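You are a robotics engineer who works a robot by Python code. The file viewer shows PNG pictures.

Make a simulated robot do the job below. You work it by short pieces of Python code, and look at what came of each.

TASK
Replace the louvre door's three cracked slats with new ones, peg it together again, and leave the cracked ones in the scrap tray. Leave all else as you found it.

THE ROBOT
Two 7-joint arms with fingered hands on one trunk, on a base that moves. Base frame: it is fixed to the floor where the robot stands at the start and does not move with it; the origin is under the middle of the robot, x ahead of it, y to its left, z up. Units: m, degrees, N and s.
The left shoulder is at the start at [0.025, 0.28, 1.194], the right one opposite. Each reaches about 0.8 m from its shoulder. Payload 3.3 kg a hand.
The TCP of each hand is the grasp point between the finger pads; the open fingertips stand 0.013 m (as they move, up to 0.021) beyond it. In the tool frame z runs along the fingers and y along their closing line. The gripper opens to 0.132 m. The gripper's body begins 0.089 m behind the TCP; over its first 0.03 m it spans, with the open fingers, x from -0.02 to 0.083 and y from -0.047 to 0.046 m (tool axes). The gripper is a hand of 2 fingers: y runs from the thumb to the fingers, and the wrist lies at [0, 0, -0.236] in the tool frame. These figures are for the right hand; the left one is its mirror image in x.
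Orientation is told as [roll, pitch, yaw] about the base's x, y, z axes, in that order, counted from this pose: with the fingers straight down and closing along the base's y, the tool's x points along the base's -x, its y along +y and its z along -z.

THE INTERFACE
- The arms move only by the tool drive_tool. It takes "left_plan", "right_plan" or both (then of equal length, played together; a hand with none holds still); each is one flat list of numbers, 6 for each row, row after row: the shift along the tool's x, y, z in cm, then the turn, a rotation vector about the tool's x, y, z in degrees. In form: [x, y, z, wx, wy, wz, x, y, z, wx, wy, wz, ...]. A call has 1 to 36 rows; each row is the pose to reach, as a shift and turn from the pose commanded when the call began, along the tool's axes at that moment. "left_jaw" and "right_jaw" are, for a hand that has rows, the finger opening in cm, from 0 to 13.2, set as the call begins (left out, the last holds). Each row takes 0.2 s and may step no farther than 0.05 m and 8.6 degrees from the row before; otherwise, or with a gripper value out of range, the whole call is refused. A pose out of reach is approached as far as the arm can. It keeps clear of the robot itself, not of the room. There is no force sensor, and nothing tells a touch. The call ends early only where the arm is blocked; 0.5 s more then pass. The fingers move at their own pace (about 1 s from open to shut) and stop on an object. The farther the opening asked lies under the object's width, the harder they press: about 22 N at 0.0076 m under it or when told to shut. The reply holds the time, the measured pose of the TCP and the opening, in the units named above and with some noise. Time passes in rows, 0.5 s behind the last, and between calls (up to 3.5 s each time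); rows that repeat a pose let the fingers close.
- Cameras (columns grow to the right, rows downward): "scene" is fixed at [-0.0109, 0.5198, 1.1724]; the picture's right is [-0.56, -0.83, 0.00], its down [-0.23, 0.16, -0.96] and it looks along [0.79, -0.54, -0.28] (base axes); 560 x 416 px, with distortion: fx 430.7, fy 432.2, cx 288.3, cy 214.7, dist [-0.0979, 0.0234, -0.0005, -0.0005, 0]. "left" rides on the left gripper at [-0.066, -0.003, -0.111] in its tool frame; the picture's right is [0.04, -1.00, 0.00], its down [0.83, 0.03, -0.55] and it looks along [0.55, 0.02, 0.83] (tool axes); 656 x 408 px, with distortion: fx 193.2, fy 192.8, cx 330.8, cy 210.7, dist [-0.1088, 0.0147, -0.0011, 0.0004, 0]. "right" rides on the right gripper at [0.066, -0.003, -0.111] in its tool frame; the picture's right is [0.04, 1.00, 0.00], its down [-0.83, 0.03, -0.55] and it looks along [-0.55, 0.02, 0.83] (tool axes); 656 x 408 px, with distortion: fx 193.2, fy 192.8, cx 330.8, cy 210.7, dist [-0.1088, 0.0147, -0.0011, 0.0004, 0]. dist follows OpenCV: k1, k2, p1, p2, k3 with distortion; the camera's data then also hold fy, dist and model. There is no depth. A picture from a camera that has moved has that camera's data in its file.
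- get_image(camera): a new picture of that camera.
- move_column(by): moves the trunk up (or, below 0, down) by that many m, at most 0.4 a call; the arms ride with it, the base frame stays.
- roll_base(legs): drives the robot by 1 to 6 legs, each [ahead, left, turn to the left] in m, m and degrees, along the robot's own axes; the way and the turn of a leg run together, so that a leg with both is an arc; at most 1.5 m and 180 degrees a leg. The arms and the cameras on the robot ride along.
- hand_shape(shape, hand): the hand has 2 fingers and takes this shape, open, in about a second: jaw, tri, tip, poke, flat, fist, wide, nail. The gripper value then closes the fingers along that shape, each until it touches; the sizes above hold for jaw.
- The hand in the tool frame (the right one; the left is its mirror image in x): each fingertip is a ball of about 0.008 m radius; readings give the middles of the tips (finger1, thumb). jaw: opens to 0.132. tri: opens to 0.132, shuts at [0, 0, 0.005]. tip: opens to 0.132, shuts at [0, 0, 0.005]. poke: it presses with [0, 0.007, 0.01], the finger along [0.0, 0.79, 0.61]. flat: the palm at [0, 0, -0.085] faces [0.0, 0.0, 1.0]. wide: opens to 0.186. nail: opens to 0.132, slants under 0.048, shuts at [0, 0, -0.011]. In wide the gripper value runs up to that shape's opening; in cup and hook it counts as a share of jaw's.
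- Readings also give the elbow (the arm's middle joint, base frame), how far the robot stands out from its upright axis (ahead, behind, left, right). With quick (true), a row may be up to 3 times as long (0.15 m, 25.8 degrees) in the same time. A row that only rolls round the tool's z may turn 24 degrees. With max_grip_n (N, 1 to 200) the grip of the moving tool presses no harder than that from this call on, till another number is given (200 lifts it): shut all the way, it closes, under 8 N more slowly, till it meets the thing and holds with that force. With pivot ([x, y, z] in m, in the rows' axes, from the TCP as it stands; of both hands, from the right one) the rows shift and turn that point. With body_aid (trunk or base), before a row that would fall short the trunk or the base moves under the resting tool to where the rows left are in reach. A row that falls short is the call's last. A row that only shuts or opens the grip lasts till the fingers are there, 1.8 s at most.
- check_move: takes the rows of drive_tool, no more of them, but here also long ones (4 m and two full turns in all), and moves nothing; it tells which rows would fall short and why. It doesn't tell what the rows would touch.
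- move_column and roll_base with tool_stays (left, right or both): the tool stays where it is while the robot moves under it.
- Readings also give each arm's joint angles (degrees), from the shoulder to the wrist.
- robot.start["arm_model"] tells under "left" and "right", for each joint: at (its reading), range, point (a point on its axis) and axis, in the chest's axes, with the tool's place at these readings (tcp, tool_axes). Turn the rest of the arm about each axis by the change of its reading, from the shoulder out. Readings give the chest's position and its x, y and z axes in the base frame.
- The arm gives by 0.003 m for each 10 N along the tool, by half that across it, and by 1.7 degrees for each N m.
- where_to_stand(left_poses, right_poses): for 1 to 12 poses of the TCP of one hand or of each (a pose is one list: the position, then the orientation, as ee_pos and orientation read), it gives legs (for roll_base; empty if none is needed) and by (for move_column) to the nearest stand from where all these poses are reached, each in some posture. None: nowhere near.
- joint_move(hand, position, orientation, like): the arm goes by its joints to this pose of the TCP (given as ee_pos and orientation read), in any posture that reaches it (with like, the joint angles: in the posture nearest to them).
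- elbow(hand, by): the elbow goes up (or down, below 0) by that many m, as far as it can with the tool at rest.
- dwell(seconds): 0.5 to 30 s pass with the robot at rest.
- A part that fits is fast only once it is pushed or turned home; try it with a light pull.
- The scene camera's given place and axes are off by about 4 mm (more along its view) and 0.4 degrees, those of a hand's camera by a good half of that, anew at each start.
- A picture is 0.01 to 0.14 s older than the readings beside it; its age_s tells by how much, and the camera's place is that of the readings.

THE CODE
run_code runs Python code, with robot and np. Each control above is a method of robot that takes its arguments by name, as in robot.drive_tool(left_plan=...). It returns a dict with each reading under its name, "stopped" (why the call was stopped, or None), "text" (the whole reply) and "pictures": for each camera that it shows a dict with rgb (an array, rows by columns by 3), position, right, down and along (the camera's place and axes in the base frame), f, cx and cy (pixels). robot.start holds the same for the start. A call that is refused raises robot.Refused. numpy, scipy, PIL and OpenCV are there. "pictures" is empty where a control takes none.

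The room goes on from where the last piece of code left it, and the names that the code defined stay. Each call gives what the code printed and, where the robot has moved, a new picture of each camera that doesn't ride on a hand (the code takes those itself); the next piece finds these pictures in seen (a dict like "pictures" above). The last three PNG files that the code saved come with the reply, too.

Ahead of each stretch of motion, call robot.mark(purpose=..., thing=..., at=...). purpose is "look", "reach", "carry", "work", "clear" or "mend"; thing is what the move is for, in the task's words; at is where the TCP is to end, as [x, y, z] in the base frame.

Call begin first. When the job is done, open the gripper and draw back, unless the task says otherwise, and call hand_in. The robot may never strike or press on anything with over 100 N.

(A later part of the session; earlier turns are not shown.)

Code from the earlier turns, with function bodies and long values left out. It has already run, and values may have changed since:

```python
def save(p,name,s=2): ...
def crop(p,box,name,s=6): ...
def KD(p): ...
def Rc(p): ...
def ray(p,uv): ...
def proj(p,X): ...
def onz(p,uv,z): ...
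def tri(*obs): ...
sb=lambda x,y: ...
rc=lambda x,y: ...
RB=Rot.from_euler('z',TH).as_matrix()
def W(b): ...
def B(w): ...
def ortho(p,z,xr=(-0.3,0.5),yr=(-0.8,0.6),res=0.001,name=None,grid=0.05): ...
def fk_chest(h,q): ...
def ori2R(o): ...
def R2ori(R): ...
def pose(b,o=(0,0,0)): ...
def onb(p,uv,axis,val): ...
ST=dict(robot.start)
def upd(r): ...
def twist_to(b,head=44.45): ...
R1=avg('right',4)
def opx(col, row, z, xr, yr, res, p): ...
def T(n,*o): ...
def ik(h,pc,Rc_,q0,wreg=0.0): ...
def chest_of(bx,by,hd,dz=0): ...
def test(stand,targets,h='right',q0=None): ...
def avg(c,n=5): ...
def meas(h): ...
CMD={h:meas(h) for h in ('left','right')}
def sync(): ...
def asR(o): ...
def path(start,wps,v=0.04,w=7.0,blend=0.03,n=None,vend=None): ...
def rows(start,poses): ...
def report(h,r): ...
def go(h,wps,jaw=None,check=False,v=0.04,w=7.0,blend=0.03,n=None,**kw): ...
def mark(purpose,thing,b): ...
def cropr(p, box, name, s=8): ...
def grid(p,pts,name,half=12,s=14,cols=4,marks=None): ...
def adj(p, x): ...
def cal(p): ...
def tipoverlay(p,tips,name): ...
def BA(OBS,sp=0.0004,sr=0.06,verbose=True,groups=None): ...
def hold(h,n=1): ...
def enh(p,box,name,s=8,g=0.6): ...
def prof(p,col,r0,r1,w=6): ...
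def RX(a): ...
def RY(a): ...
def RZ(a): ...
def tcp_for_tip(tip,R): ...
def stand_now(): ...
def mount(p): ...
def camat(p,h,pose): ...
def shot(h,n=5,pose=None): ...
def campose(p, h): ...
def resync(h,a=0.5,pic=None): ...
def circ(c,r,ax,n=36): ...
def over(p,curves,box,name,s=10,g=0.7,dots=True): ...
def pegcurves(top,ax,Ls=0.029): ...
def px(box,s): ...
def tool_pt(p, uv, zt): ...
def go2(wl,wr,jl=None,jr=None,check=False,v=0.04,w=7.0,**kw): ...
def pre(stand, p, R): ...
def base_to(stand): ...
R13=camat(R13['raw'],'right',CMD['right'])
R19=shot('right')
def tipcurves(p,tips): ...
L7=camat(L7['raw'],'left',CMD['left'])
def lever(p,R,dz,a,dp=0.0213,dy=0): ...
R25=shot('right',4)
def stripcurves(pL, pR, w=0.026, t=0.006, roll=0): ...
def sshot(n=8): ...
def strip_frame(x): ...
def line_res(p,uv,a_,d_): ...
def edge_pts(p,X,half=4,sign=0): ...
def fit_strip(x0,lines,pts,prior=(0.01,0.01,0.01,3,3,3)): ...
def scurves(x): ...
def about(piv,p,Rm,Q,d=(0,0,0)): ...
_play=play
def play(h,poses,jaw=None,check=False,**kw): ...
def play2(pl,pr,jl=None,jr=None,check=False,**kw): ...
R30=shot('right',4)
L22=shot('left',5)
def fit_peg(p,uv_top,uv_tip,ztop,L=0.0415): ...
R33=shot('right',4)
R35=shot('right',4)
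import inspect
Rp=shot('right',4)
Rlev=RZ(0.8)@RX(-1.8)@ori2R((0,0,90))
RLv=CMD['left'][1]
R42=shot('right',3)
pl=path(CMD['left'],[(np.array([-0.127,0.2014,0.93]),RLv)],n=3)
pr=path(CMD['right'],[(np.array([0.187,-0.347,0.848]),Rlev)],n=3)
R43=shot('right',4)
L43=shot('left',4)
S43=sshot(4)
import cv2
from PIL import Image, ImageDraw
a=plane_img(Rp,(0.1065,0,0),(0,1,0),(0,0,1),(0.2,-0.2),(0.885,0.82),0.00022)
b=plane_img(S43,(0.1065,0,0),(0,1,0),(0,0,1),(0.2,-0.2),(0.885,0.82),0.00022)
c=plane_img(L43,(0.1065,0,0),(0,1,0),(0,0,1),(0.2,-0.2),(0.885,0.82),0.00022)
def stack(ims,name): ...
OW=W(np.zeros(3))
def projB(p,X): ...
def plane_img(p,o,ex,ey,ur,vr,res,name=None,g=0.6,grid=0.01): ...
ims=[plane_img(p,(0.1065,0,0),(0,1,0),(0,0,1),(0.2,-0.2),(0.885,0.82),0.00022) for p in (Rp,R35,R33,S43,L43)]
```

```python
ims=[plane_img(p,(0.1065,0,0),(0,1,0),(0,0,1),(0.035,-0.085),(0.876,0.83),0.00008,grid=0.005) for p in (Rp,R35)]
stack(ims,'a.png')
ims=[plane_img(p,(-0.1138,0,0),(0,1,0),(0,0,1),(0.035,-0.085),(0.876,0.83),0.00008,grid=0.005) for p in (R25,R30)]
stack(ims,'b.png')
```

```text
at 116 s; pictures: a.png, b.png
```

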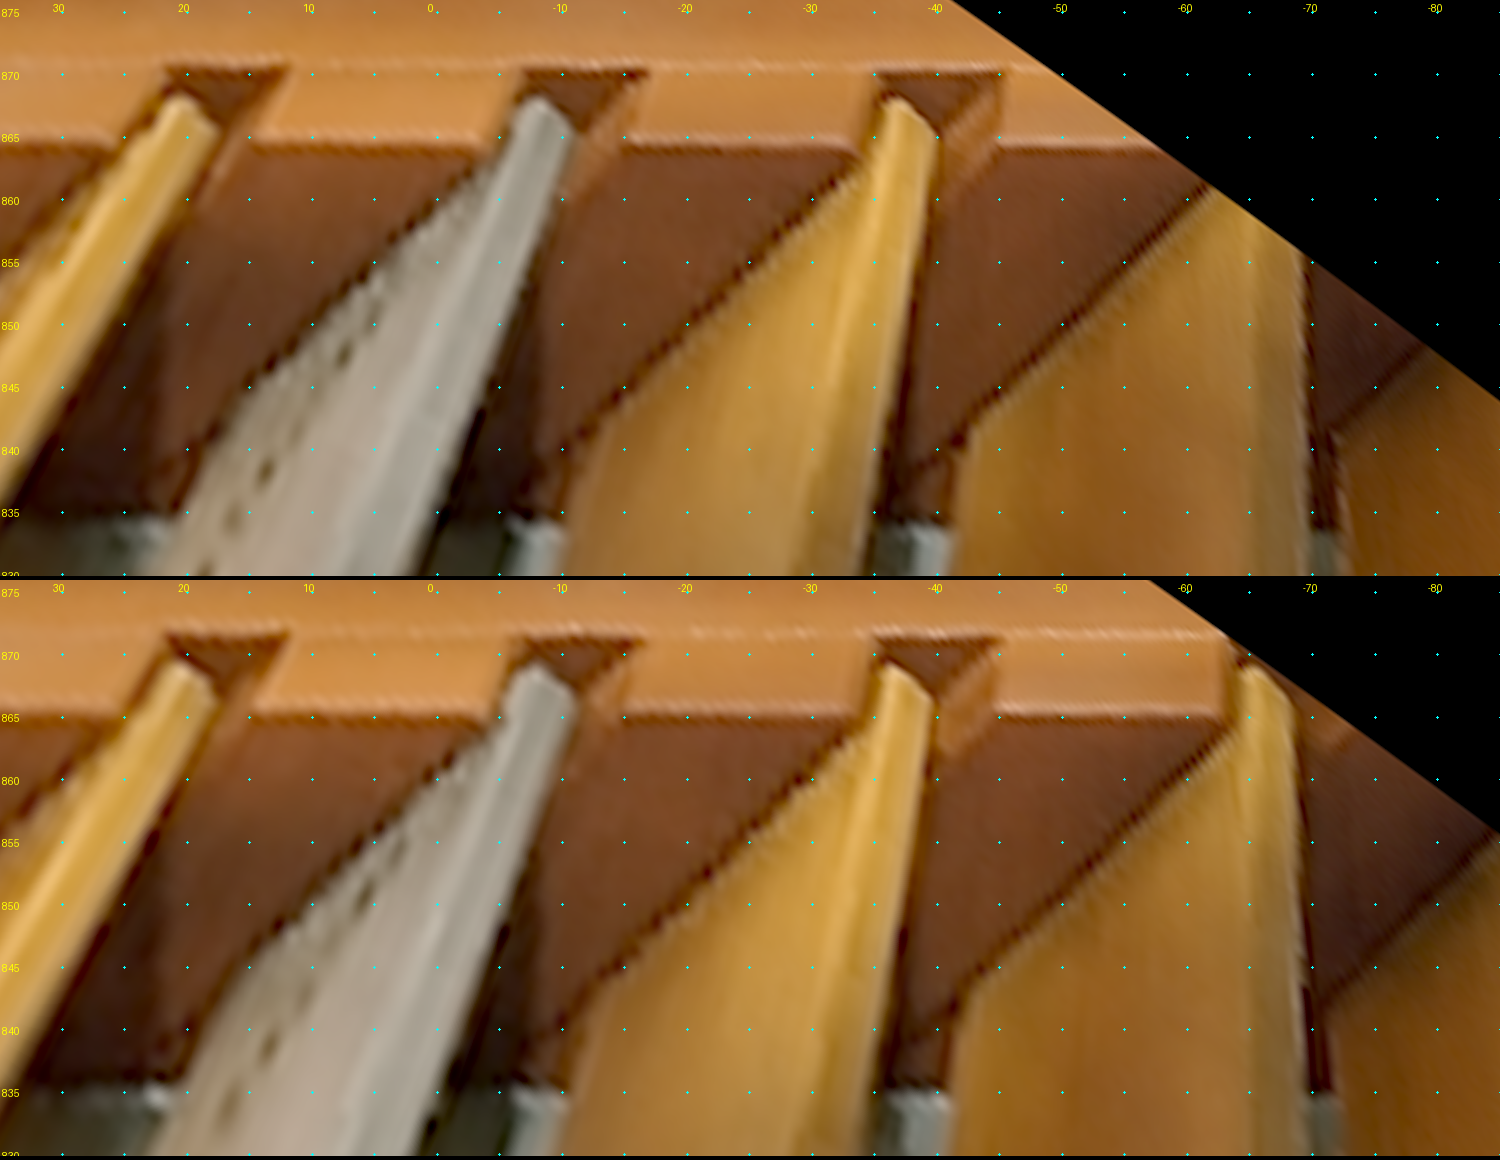

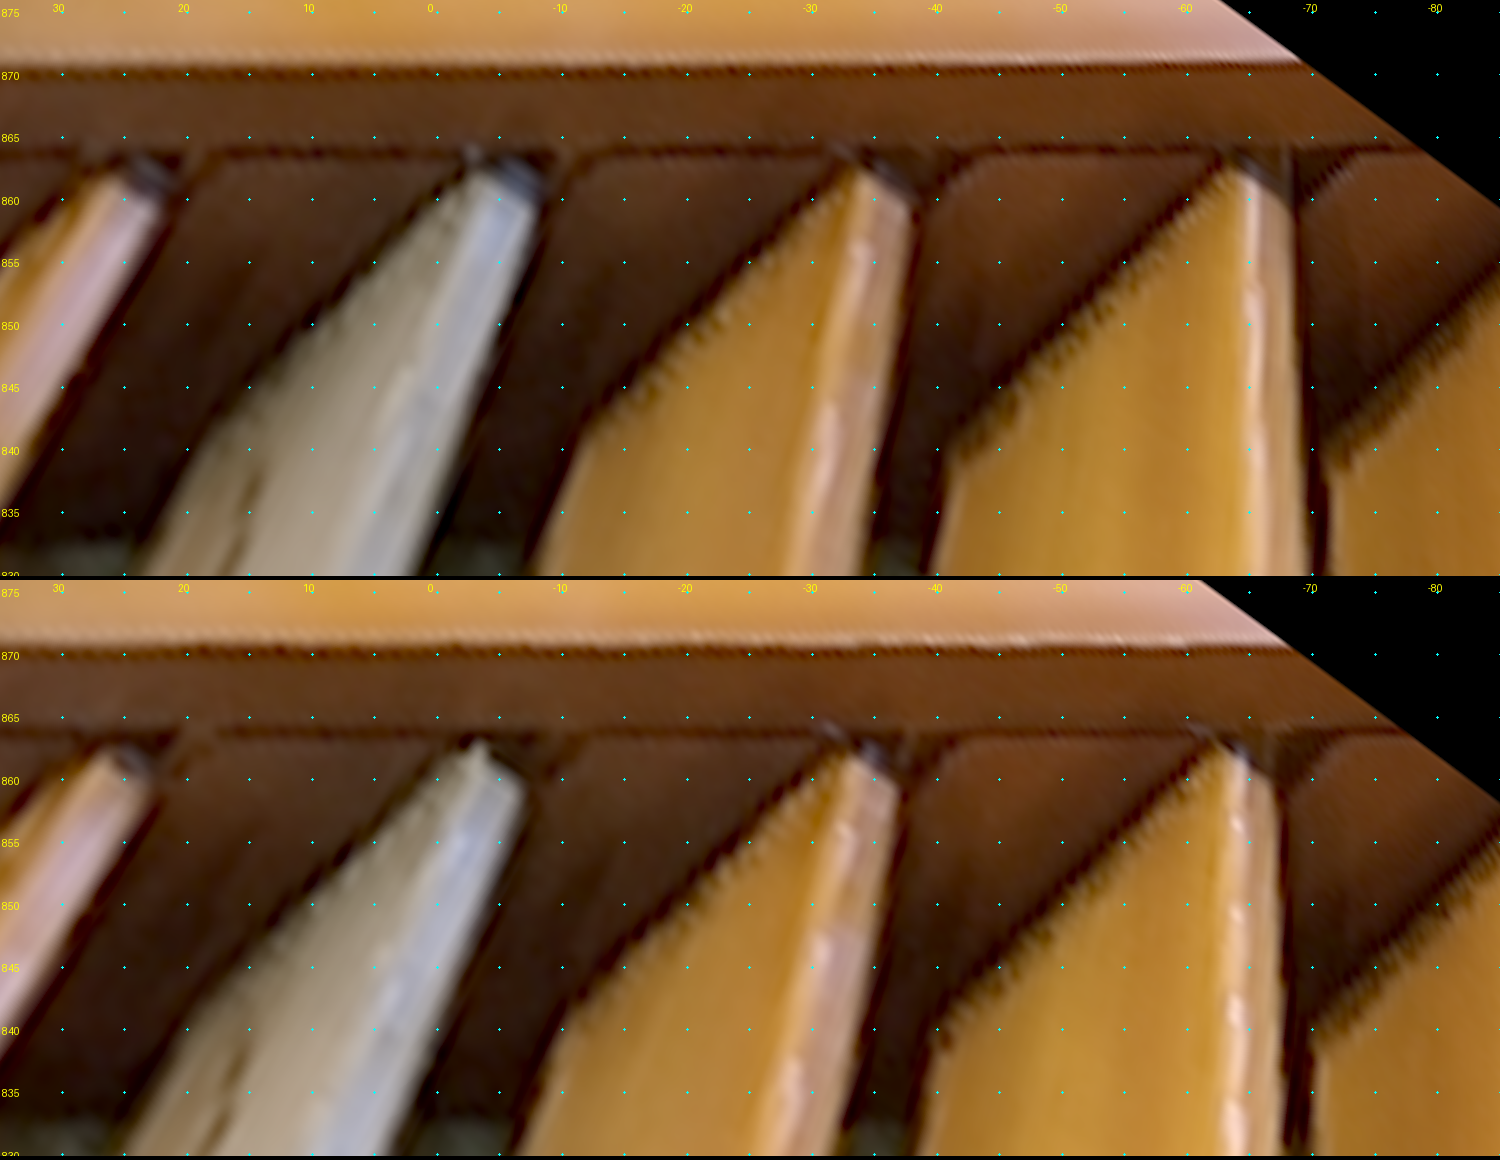

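```python
def tool_ray(p,uv):
    pos,R=p['tcp']; c=B(np.array(p['position'])); d=RB.T@np.array(ray(p,uv)[1] if isinstance(ray(p,uv),tuple) else ray(p,uv)).ravel()
    return R.T@(c-pos), R.T@d
def tool_x(p,uv,x):
    c,d=tool_ray(p,uv); return c+d*(x-c[0])/d[0]
enh(R43,(180,160,480,300),'a.png',s=6,g=0.4)
enh(R42,(180,160,480,300),'b.png',s=6,g=0.4)
enh(S43,(175,140,240,220),'c.png',s=14,g=0.6)
print(tool_x(R43,(535/2,402/2),0.0105),tool_x(R43,(421/2,461/2),0.0105))
```

```text
[ 0.0105 -0.0342 -0.0204] [ 0.0105 -0.0531 -0.0474]
at 116 s; pictures: a.png, b.png, c.png
```

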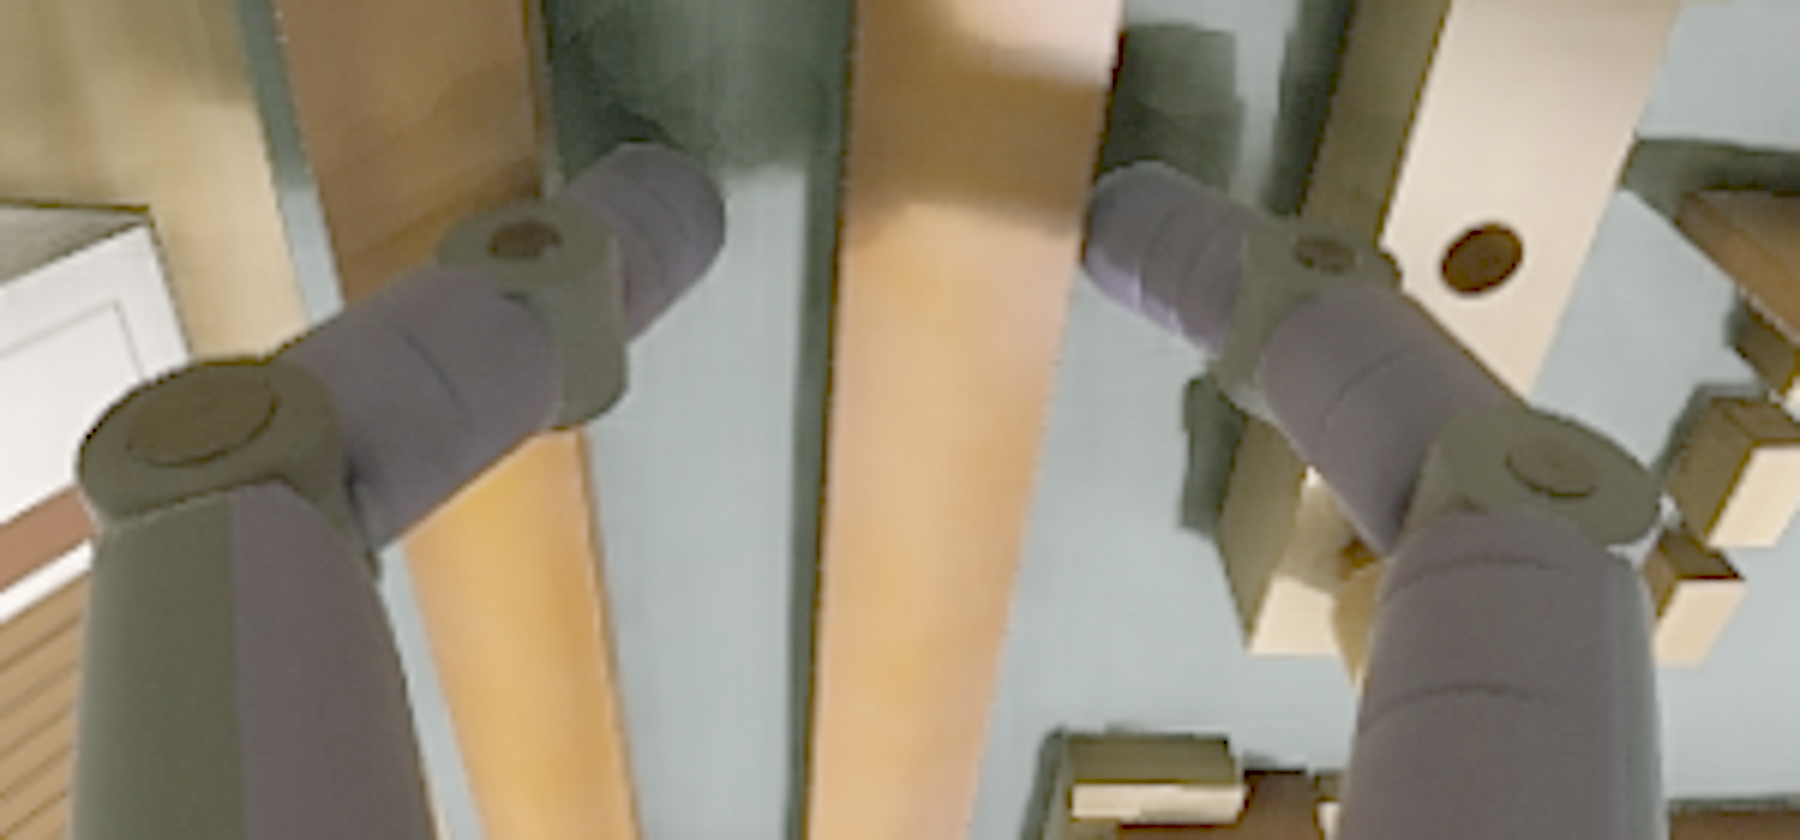

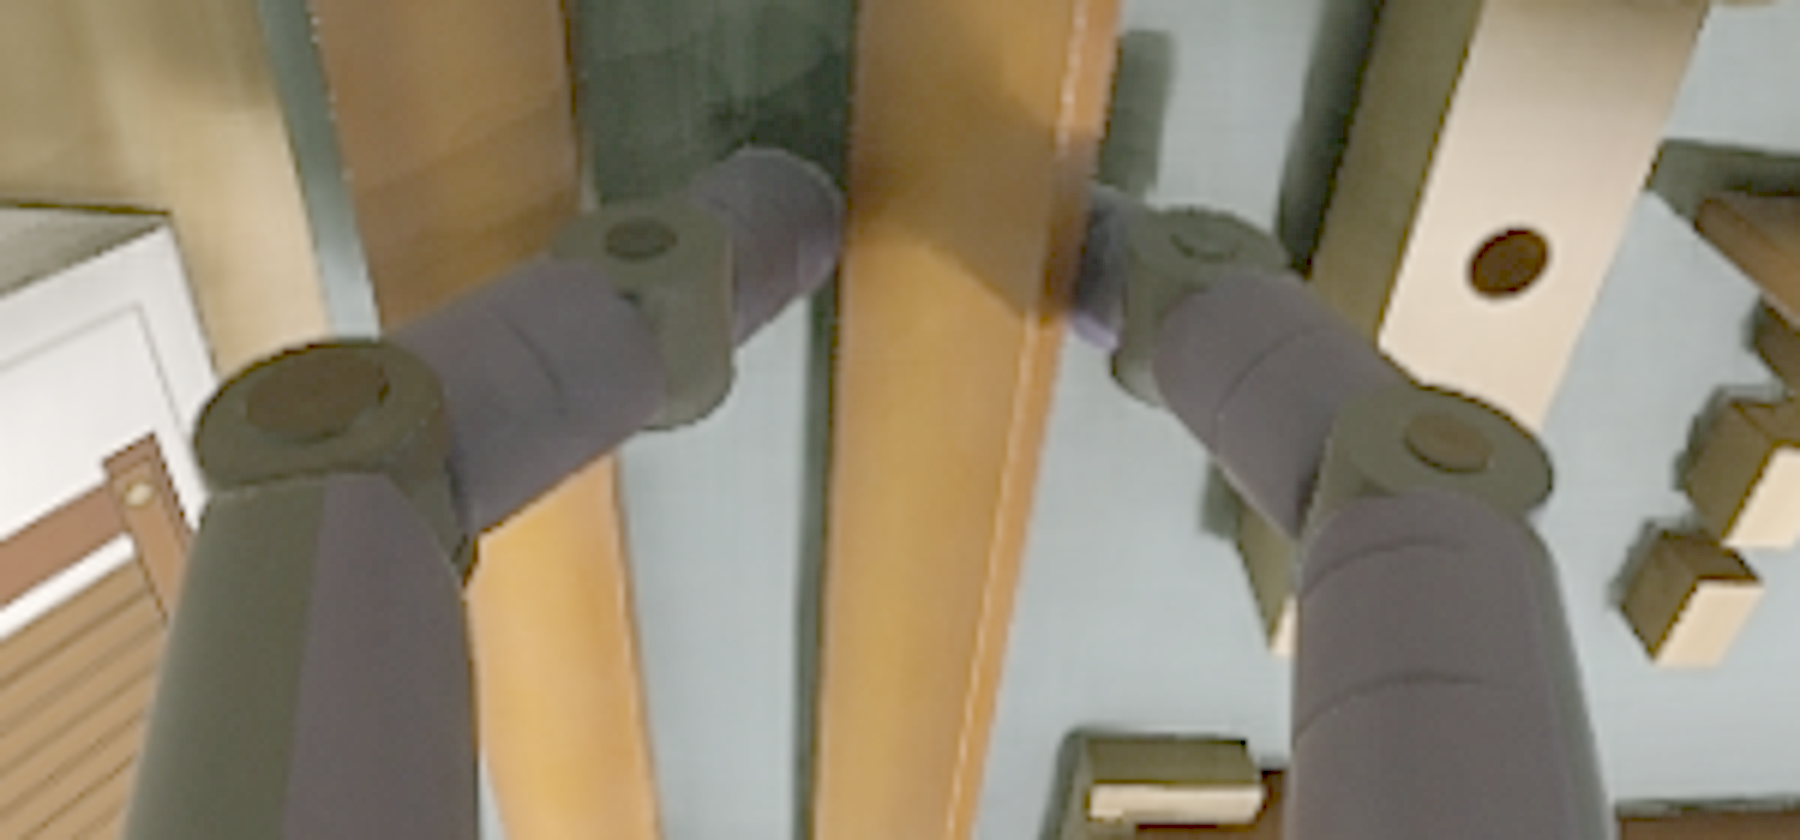

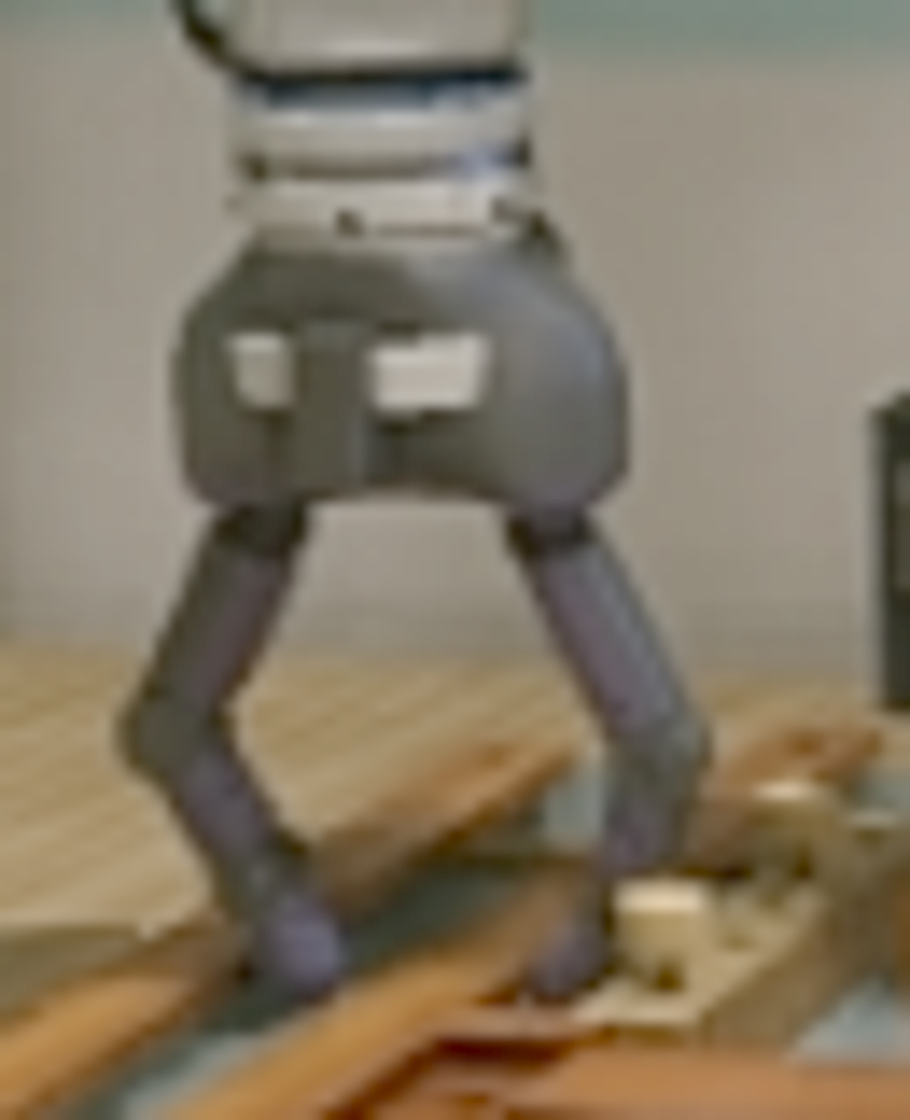

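```python
f=px((180,160,480,300),6)
print(ST['right_fingertips'])
for nm,p,pts in (('R43',R43,{'tDIP':(523,240),'tPIP':(203,414),'fDIP':(1324,255),'fPIP':(1556,470),'tDIPl':(437,255),'tDIPr':(612,240),'fDIPl':(1245,240),'fDIPr':(1400,275),'tPIPl':(78,460),'tPIPr':(338,425)}),
                 ('R42',R42,{'tDIP':(641,238),'tPIP':(317,394),'fDIP':(1205,240),'fPIP':(1448,443)})):
    for w in (0.008,0.0105,0.013):
        print(nm,w,{k:np.round(tool_x(p,f(*v),w)[1:]*1000,1).tolist() for k,v in pts.items()})
pos,R=R43['tcp']
def sph(p,c,r):
    cam=B(np.array(p['position'])); ax=c-cam; ax/=np.linalg.norm(ax); return circ(c,r,ax)
cs=[sph(R43,pos+R@np.array(t),0.008) for t in ST['right_fingertips']]
over(R43,cs,(240,170,420,240),'a.png',s=10,g=0.4)
```

```text
[[-0.0006, 0.0283, 0.0035], [-0.0001, -0.0275, 0.0046]]
R43 0.008 {'tDIP': [-36.7, -14.6], 'tPIP': [-54.8, -42.9], 'fDIP': [42.9, -12.2], 'fPIP': [52.3, -44.6], 'tDIPl': [-44.1, -17.9], 'tDIPr': [-28.0, -14.1], 'fDIPl': [35.3, -9.8], 'fDIPr': [49.7, -15.6], 'tPIPl': [-62.0, -49.0], 'tPIPr': [-43.4, -43.5]}
R43 0.0105 {'tDIP': [-35.1, -18.8], 'tPIP': [-52.5, -45.9], 'fDIP': [41.0, -16.5], 'fPIP': [50.0, -47.5], 'tDIPl': [-42.3, -22.0], 'tDIPr': [-26.8, -18.3], 'fDIPl': [33.7, -14.2], 'fDIPr': [47.5, -19.7], 'tPIPl': [-59.3, -51.7], 'tPIPr': [-41.5, -46.4]}
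R43 0.013 {'tDIP': [-33.6, -23.0], 'tPIP': [-50.2, -48.8], 'fDIP': [39.0, -20.8], 'fPIP': [47.7, -50.4], 'tDIPl': [-40.4, -26.0], 'tDIPr': [-25.7, -22.5], 'fDIPl': [32.1, -18.6], 'fDIPr': [45.3, -23.9], 'tPIPl': [-56.7, -54.4], 'tPIPr': [-39.7, -49.4]}
R42 0.008 {'tDIP': [-25.3, -13.5], 'tPIP': [-46.7, -39.8], 'fDIP': [31.1, -10.1], 'fPIP': [44.4, -41.5]}
R42 0.0105 {'tDIP': [-24.2, -17.8], 'tPIP': [-44.7, -42.9], 'fDIP': [29.7, -14.5], 'fPIP': [42.4, -44.5]}
R42 0.013 {'tDIP': [-23.2, -22.0], 'tPIP': [-42.7, -46.0], 'fDIP': [28.3, -18.9], 'fPIP': [40.4, -47.5]}
at 116 s; pictures: a.png
```

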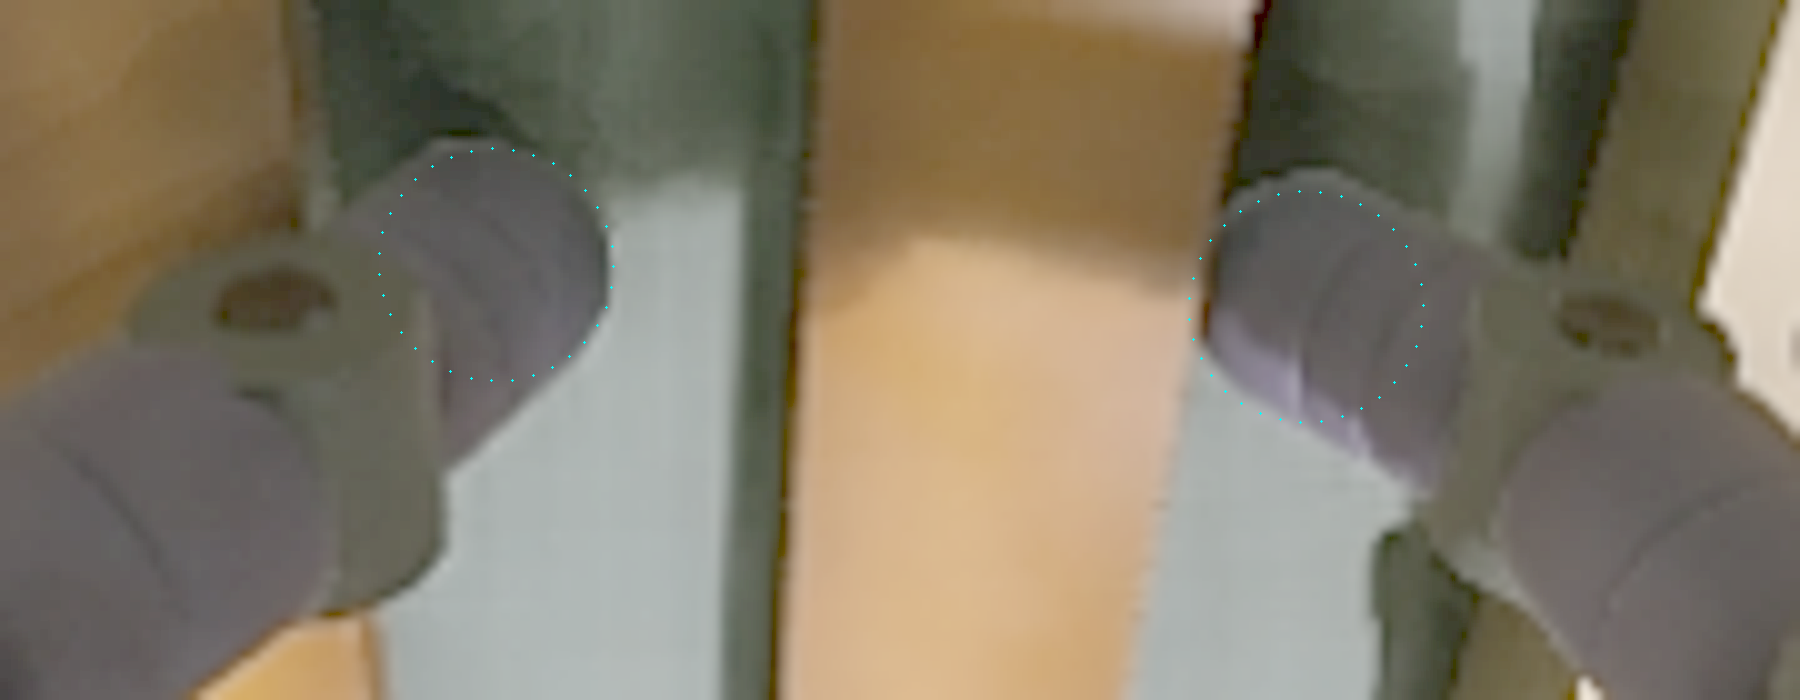

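```python
def toI(p,s=1.5,g=0.7):
    im=(np.clip(np.asarray(p['rgb'])/255.,0,1)**g*255).astype(np.uint8); I=Image.fromarray(im); return I.resize((int(I.width*s),int(I.height*s)),Image.BICUBIC)
def grid_im(ps,name,s=1.5,cols=2):
    ims=[toI(p,s) for p in ps]; w=max(i.width for i in ims); h=max(i.height for i in ims)
    I=Image.new('RGB',(w*cols,h*((len(ims)+cols-1)//cols)))
    for k,i in enumerate(ims): I.paste(i,((k%cols)*w,(k//cols)*h))
    I.save(name)
grid_im([R1,L7,R25,R19,L22,R13],'a.png')
```

```text
at 116 s; pictures: a.png
```

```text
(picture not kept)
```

```python
def cropI(p,box,s,g=0.6):
    im=(np.clip(np.asarray(p['rgb'])/255.,0,1)**g*255).astype(np.uint8); I=Image.fromarray(im).crop(box); return I.resize((I.width*s,I.height*s),Image.BICUBIC)
bx1=(305,250,505,345); bx2=(490,255,656,335); bx3=(0,240,160,355); bx4=(0,255,60,320)
stack([cropI(L7,bx1,7),cropI(R13,bx2,7)],'a.png'); stack([cropI(Rp,bx3,7),cropI(S43,bx4,8)],'b.png')
```

```text
at 116 s; pictures: a.png, b.png
```

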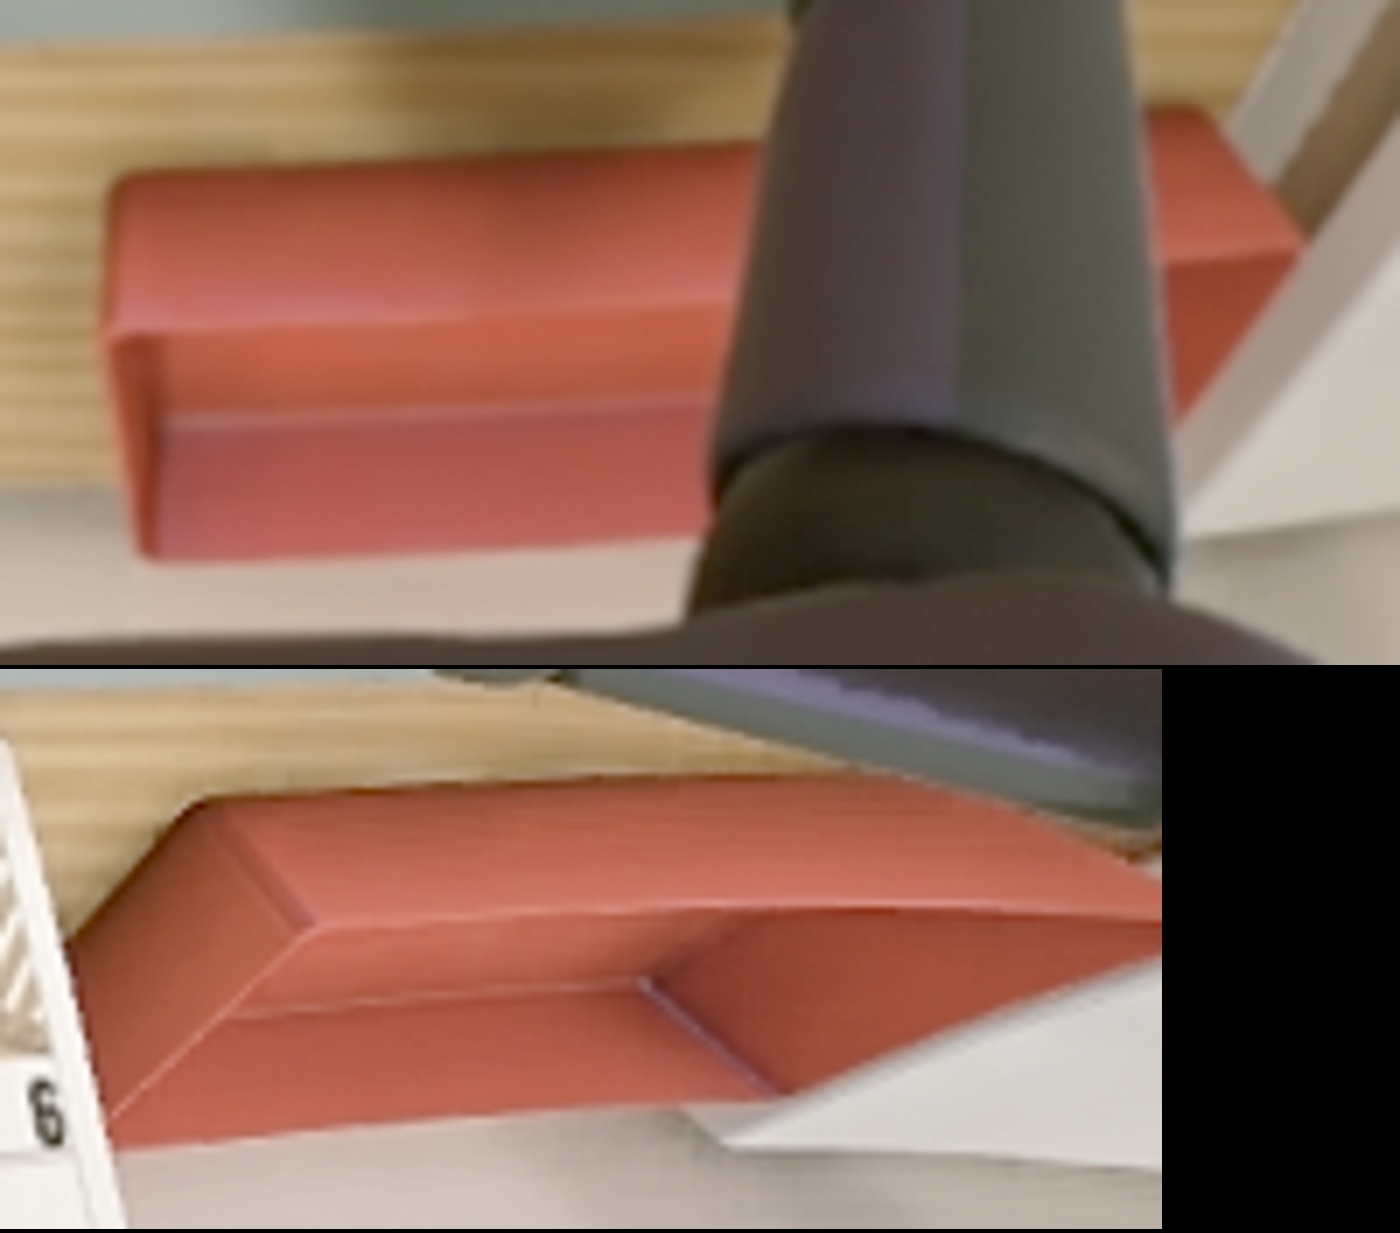

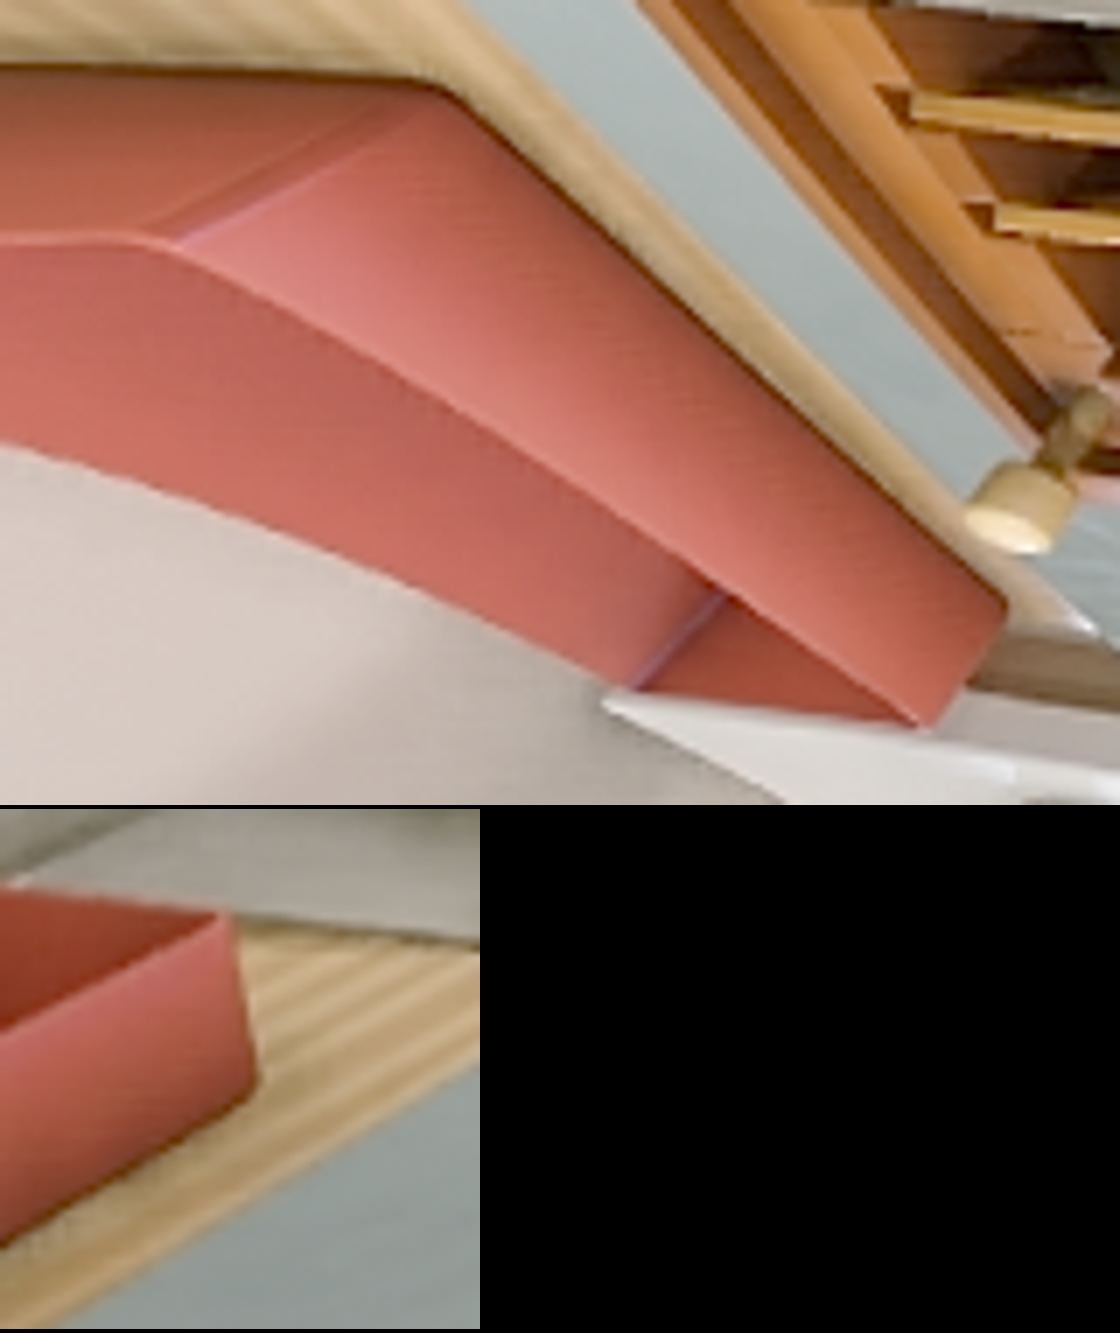

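```python
f1=px(bx1,7); f2=lambda u,v: px(bx2,7)(u,v-669); f3=px(bx3,7); f4=lambda u,v: px(bx4,8)(u,v-809)
T('near right top',(L7,f1(112,335)),(R13,f2(312,928)),(Rp,f3(160,236)),(S43,f4(226,914)))
T('near right foot',(L7,f1(118,175)),(R13,f2(205,798)),(Rp,f3(435,82)),(S43,f4(258,1090)))
T('near left top',(L7,f1(1305,245)),(Rp,f3(928,728)))
T('near left foot',(L7,f1(1200,105)),(Rp,f3(1010,605)))
print('far right top',onb(L7,f1(145,560),2,0.878), 'far rim',onb(L7,f1(700,535),2,0.878),onb(R13,f2(400,1123),2,0.878),onb(Rp,f3(300,540),2,0.878))
print('floor far edge',onb(L7,f1(500,410),2,0.83))
# floor bin and cabinet
print('bin',T('bin rim corner',(R1,np.array([835,172])/1.5),(L43,np.array([1148,190])/2)))
print(onb(R1,np.array([930,178])/1.5,2,0.25),onb(R1,np.array([835,172])/1.5,2,0.25))
T('knob1',(R1,np.array([823,278])/1.5),(L43,np.array([1130,408])/2))
T('knob2',(R1,np.array([868,251])/1.5),(L43,np.array([1225,330])/2))
T('counter corner',(R1,np.array([775,312])/1.5),(L43,np.array([1045,520])/2))
print('roll top',onb(R1,np.array([840,543])/1.5,0,0.33))
print('sheet',T('sheet foot left',(S43,np.array([152,543])/2),(R1,np.array([520,411])/1.5)))
```

```text
near right top [0.3265 0.1759 0.8653] [[-0.0, 0.3], [-0.8, 0.4], [0.7, 1.0], [0.7, 0.5]]
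near right foot [0.3259 0.1762 0.8226] [[0.2, 0.4], [-1.4, 0.3], [1.4, 1.0], [0.8, -0.1]]
near left top [0.3222 0.4468 0.8662] [[-0.7, 0.9], [0.9, -0.1]]
near left foot [0.3227 0.4466 0.8231] [[-0.6, 0.8], [0.8, 0.0]]
far right top [0.408  0.1783 0.878 ] far rim [0.4082 0.3176 0.878 ] [0.4148 0.2706 0.878 ] [0.3937 0.2959 0.878 ]
floor far edge [0.4283 0.2774 0.83  ]
bin rim corner [-0.1857  2.7495 -1.0586] [[0.2, -0.6], [-0.3, 0.7]]
bin [-0.1857  2.7495 -1.0586]
[-0.1886  1.5465  0.25  ] [-0.1802  1.1713  0.25  ]
knob1 [0.0121 0.7033 0.7308] [[-0.0, -0.0], [0.0, 0.0]]
knob2 [0.0028 1.1067 0.5224] [[0.8, -0.2], [-1.3, 0.4]]
counter corner [0.0207 0.4712 0.8638] [[3.6, 0.4], [-5.6, -1.2]]
roll top [0.33   0.6149 1.0882]
sheet foot left [0.298  0.0871 0.8247] [[-0.3, -0.4], [-0.0, -0.3]]
sheet [0.298  0.0871 0.8247]
at 116 s; pictures: none, as the robot has not moved
```

```python
print('far rim',onb(L7,f1(145,560),2,0.8655),onb(L7,f1(700,535),2,0.8655),onb(R13,f2(400,1123),2,0.8655),onb(Rp,f3(300,540),2,0.8655))
am=robot.start['arm_model']['right']
print(am)
import dis
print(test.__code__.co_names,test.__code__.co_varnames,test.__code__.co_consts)
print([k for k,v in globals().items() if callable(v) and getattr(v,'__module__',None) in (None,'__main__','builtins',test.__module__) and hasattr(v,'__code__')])
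```

```text
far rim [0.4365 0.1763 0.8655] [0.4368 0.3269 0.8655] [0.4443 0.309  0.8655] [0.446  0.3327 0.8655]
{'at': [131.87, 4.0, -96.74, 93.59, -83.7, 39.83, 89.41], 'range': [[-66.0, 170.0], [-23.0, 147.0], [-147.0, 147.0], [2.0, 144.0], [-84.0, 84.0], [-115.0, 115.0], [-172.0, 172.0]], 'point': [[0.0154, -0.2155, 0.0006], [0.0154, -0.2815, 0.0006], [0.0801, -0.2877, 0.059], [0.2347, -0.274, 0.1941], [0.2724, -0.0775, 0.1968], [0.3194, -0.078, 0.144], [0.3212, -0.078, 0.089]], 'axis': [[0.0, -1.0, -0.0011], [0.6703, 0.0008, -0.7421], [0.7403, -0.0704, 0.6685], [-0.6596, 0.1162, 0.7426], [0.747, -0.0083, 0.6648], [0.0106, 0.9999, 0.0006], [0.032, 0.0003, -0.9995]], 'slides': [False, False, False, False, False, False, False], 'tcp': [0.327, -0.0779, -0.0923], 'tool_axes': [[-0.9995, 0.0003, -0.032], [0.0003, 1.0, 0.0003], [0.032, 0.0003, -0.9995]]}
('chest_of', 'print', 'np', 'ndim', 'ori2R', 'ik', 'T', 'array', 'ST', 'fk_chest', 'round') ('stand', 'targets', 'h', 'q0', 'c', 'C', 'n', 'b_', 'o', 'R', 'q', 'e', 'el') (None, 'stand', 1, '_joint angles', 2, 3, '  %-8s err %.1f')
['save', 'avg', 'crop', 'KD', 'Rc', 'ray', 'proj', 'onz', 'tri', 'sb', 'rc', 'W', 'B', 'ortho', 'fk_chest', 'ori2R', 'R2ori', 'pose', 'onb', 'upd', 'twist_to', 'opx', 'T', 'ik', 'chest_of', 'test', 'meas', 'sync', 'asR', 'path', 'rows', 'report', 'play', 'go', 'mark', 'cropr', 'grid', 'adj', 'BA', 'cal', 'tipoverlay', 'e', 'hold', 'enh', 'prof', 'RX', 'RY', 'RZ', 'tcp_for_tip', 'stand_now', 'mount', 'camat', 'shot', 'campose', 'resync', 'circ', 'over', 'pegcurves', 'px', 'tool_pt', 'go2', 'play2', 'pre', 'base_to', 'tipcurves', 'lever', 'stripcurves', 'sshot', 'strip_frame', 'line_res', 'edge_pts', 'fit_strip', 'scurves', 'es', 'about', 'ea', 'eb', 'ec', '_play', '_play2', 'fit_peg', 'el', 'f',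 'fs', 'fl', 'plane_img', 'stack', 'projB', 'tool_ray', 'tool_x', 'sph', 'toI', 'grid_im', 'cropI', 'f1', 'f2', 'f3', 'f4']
at 116 s; pictures: none, as the robot has not moved
```

```python
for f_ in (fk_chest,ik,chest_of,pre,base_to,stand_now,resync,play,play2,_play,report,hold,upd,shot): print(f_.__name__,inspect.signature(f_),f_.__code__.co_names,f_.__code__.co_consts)
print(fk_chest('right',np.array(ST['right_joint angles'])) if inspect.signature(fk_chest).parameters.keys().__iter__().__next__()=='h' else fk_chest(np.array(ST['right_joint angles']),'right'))
print(chest_of((-0.351,0.043,8.15,0.0)))
```

```text
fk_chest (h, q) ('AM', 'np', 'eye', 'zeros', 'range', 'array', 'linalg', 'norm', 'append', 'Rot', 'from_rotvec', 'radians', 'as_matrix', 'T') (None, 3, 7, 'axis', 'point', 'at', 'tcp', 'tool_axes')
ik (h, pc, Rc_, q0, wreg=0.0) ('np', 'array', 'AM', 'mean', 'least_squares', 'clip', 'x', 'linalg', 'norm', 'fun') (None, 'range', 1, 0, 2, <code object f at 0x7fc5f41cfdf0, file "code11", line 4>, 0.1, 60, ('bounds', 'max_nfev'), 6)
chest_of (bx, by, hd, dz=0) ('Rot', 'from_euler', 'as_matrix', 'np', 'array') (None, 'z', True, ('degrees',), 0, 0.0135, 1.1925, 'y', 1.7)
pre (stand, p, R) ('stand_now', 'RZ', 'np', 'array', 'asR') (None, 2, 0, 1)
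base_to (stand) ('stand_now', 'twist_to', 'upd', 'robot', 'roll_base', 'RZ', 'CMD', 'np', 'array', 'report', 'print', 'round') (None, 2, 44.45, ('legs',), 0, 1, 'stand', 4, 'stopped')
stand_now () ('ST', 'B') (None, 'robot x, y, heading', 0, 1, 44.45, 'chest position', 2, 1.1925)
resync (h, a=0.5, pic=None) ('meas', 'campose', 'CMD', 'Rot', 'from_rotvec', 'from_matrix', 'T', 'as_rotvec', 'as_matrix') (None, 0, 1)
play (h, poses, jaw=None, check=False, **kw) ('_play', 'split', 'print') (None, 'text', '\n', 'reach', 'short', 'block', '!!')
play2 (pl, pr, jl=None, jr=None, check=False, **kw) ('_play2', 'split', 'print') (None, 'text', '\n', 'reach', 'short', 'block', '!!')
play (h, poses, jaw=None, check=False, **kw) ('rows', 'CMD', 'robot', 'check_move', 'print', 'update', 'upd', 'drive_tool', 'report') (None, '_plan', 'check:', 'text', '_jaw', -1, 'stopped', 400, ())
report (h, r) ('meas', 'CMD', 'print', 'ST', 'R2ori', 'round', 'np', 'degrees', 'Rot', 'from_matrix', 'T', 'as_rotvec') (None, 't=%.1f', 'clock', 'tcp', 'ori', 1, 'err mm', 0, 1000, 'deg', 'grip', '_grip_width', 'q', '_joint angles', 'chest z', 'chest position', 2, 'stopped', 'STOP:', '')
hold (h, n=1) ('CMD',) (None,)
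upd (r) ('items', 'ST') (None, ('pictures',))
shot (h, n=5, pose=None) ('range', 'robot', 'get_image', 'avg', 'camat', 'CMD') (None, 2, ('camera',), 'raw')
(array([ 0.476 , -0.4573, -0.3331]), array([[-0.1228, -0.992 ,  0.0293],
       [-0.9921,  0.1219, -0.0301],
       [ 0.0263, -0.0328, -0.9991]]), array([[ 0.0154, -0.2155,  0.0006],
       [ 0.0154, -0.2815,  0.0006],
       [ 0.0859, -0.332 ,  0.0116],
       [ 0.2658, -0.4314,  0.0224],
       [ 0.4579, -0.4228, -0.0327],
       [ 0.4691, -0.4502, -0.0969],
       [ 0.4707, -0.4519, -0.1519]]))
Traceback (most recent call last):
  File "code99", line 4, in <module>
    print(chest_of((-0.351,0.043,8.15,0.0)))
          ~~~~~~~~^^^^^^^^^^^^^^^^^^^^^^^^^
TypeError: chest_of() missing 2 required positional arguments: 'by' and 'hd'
at 116 s; pictures: none, as the robot has not moved
```

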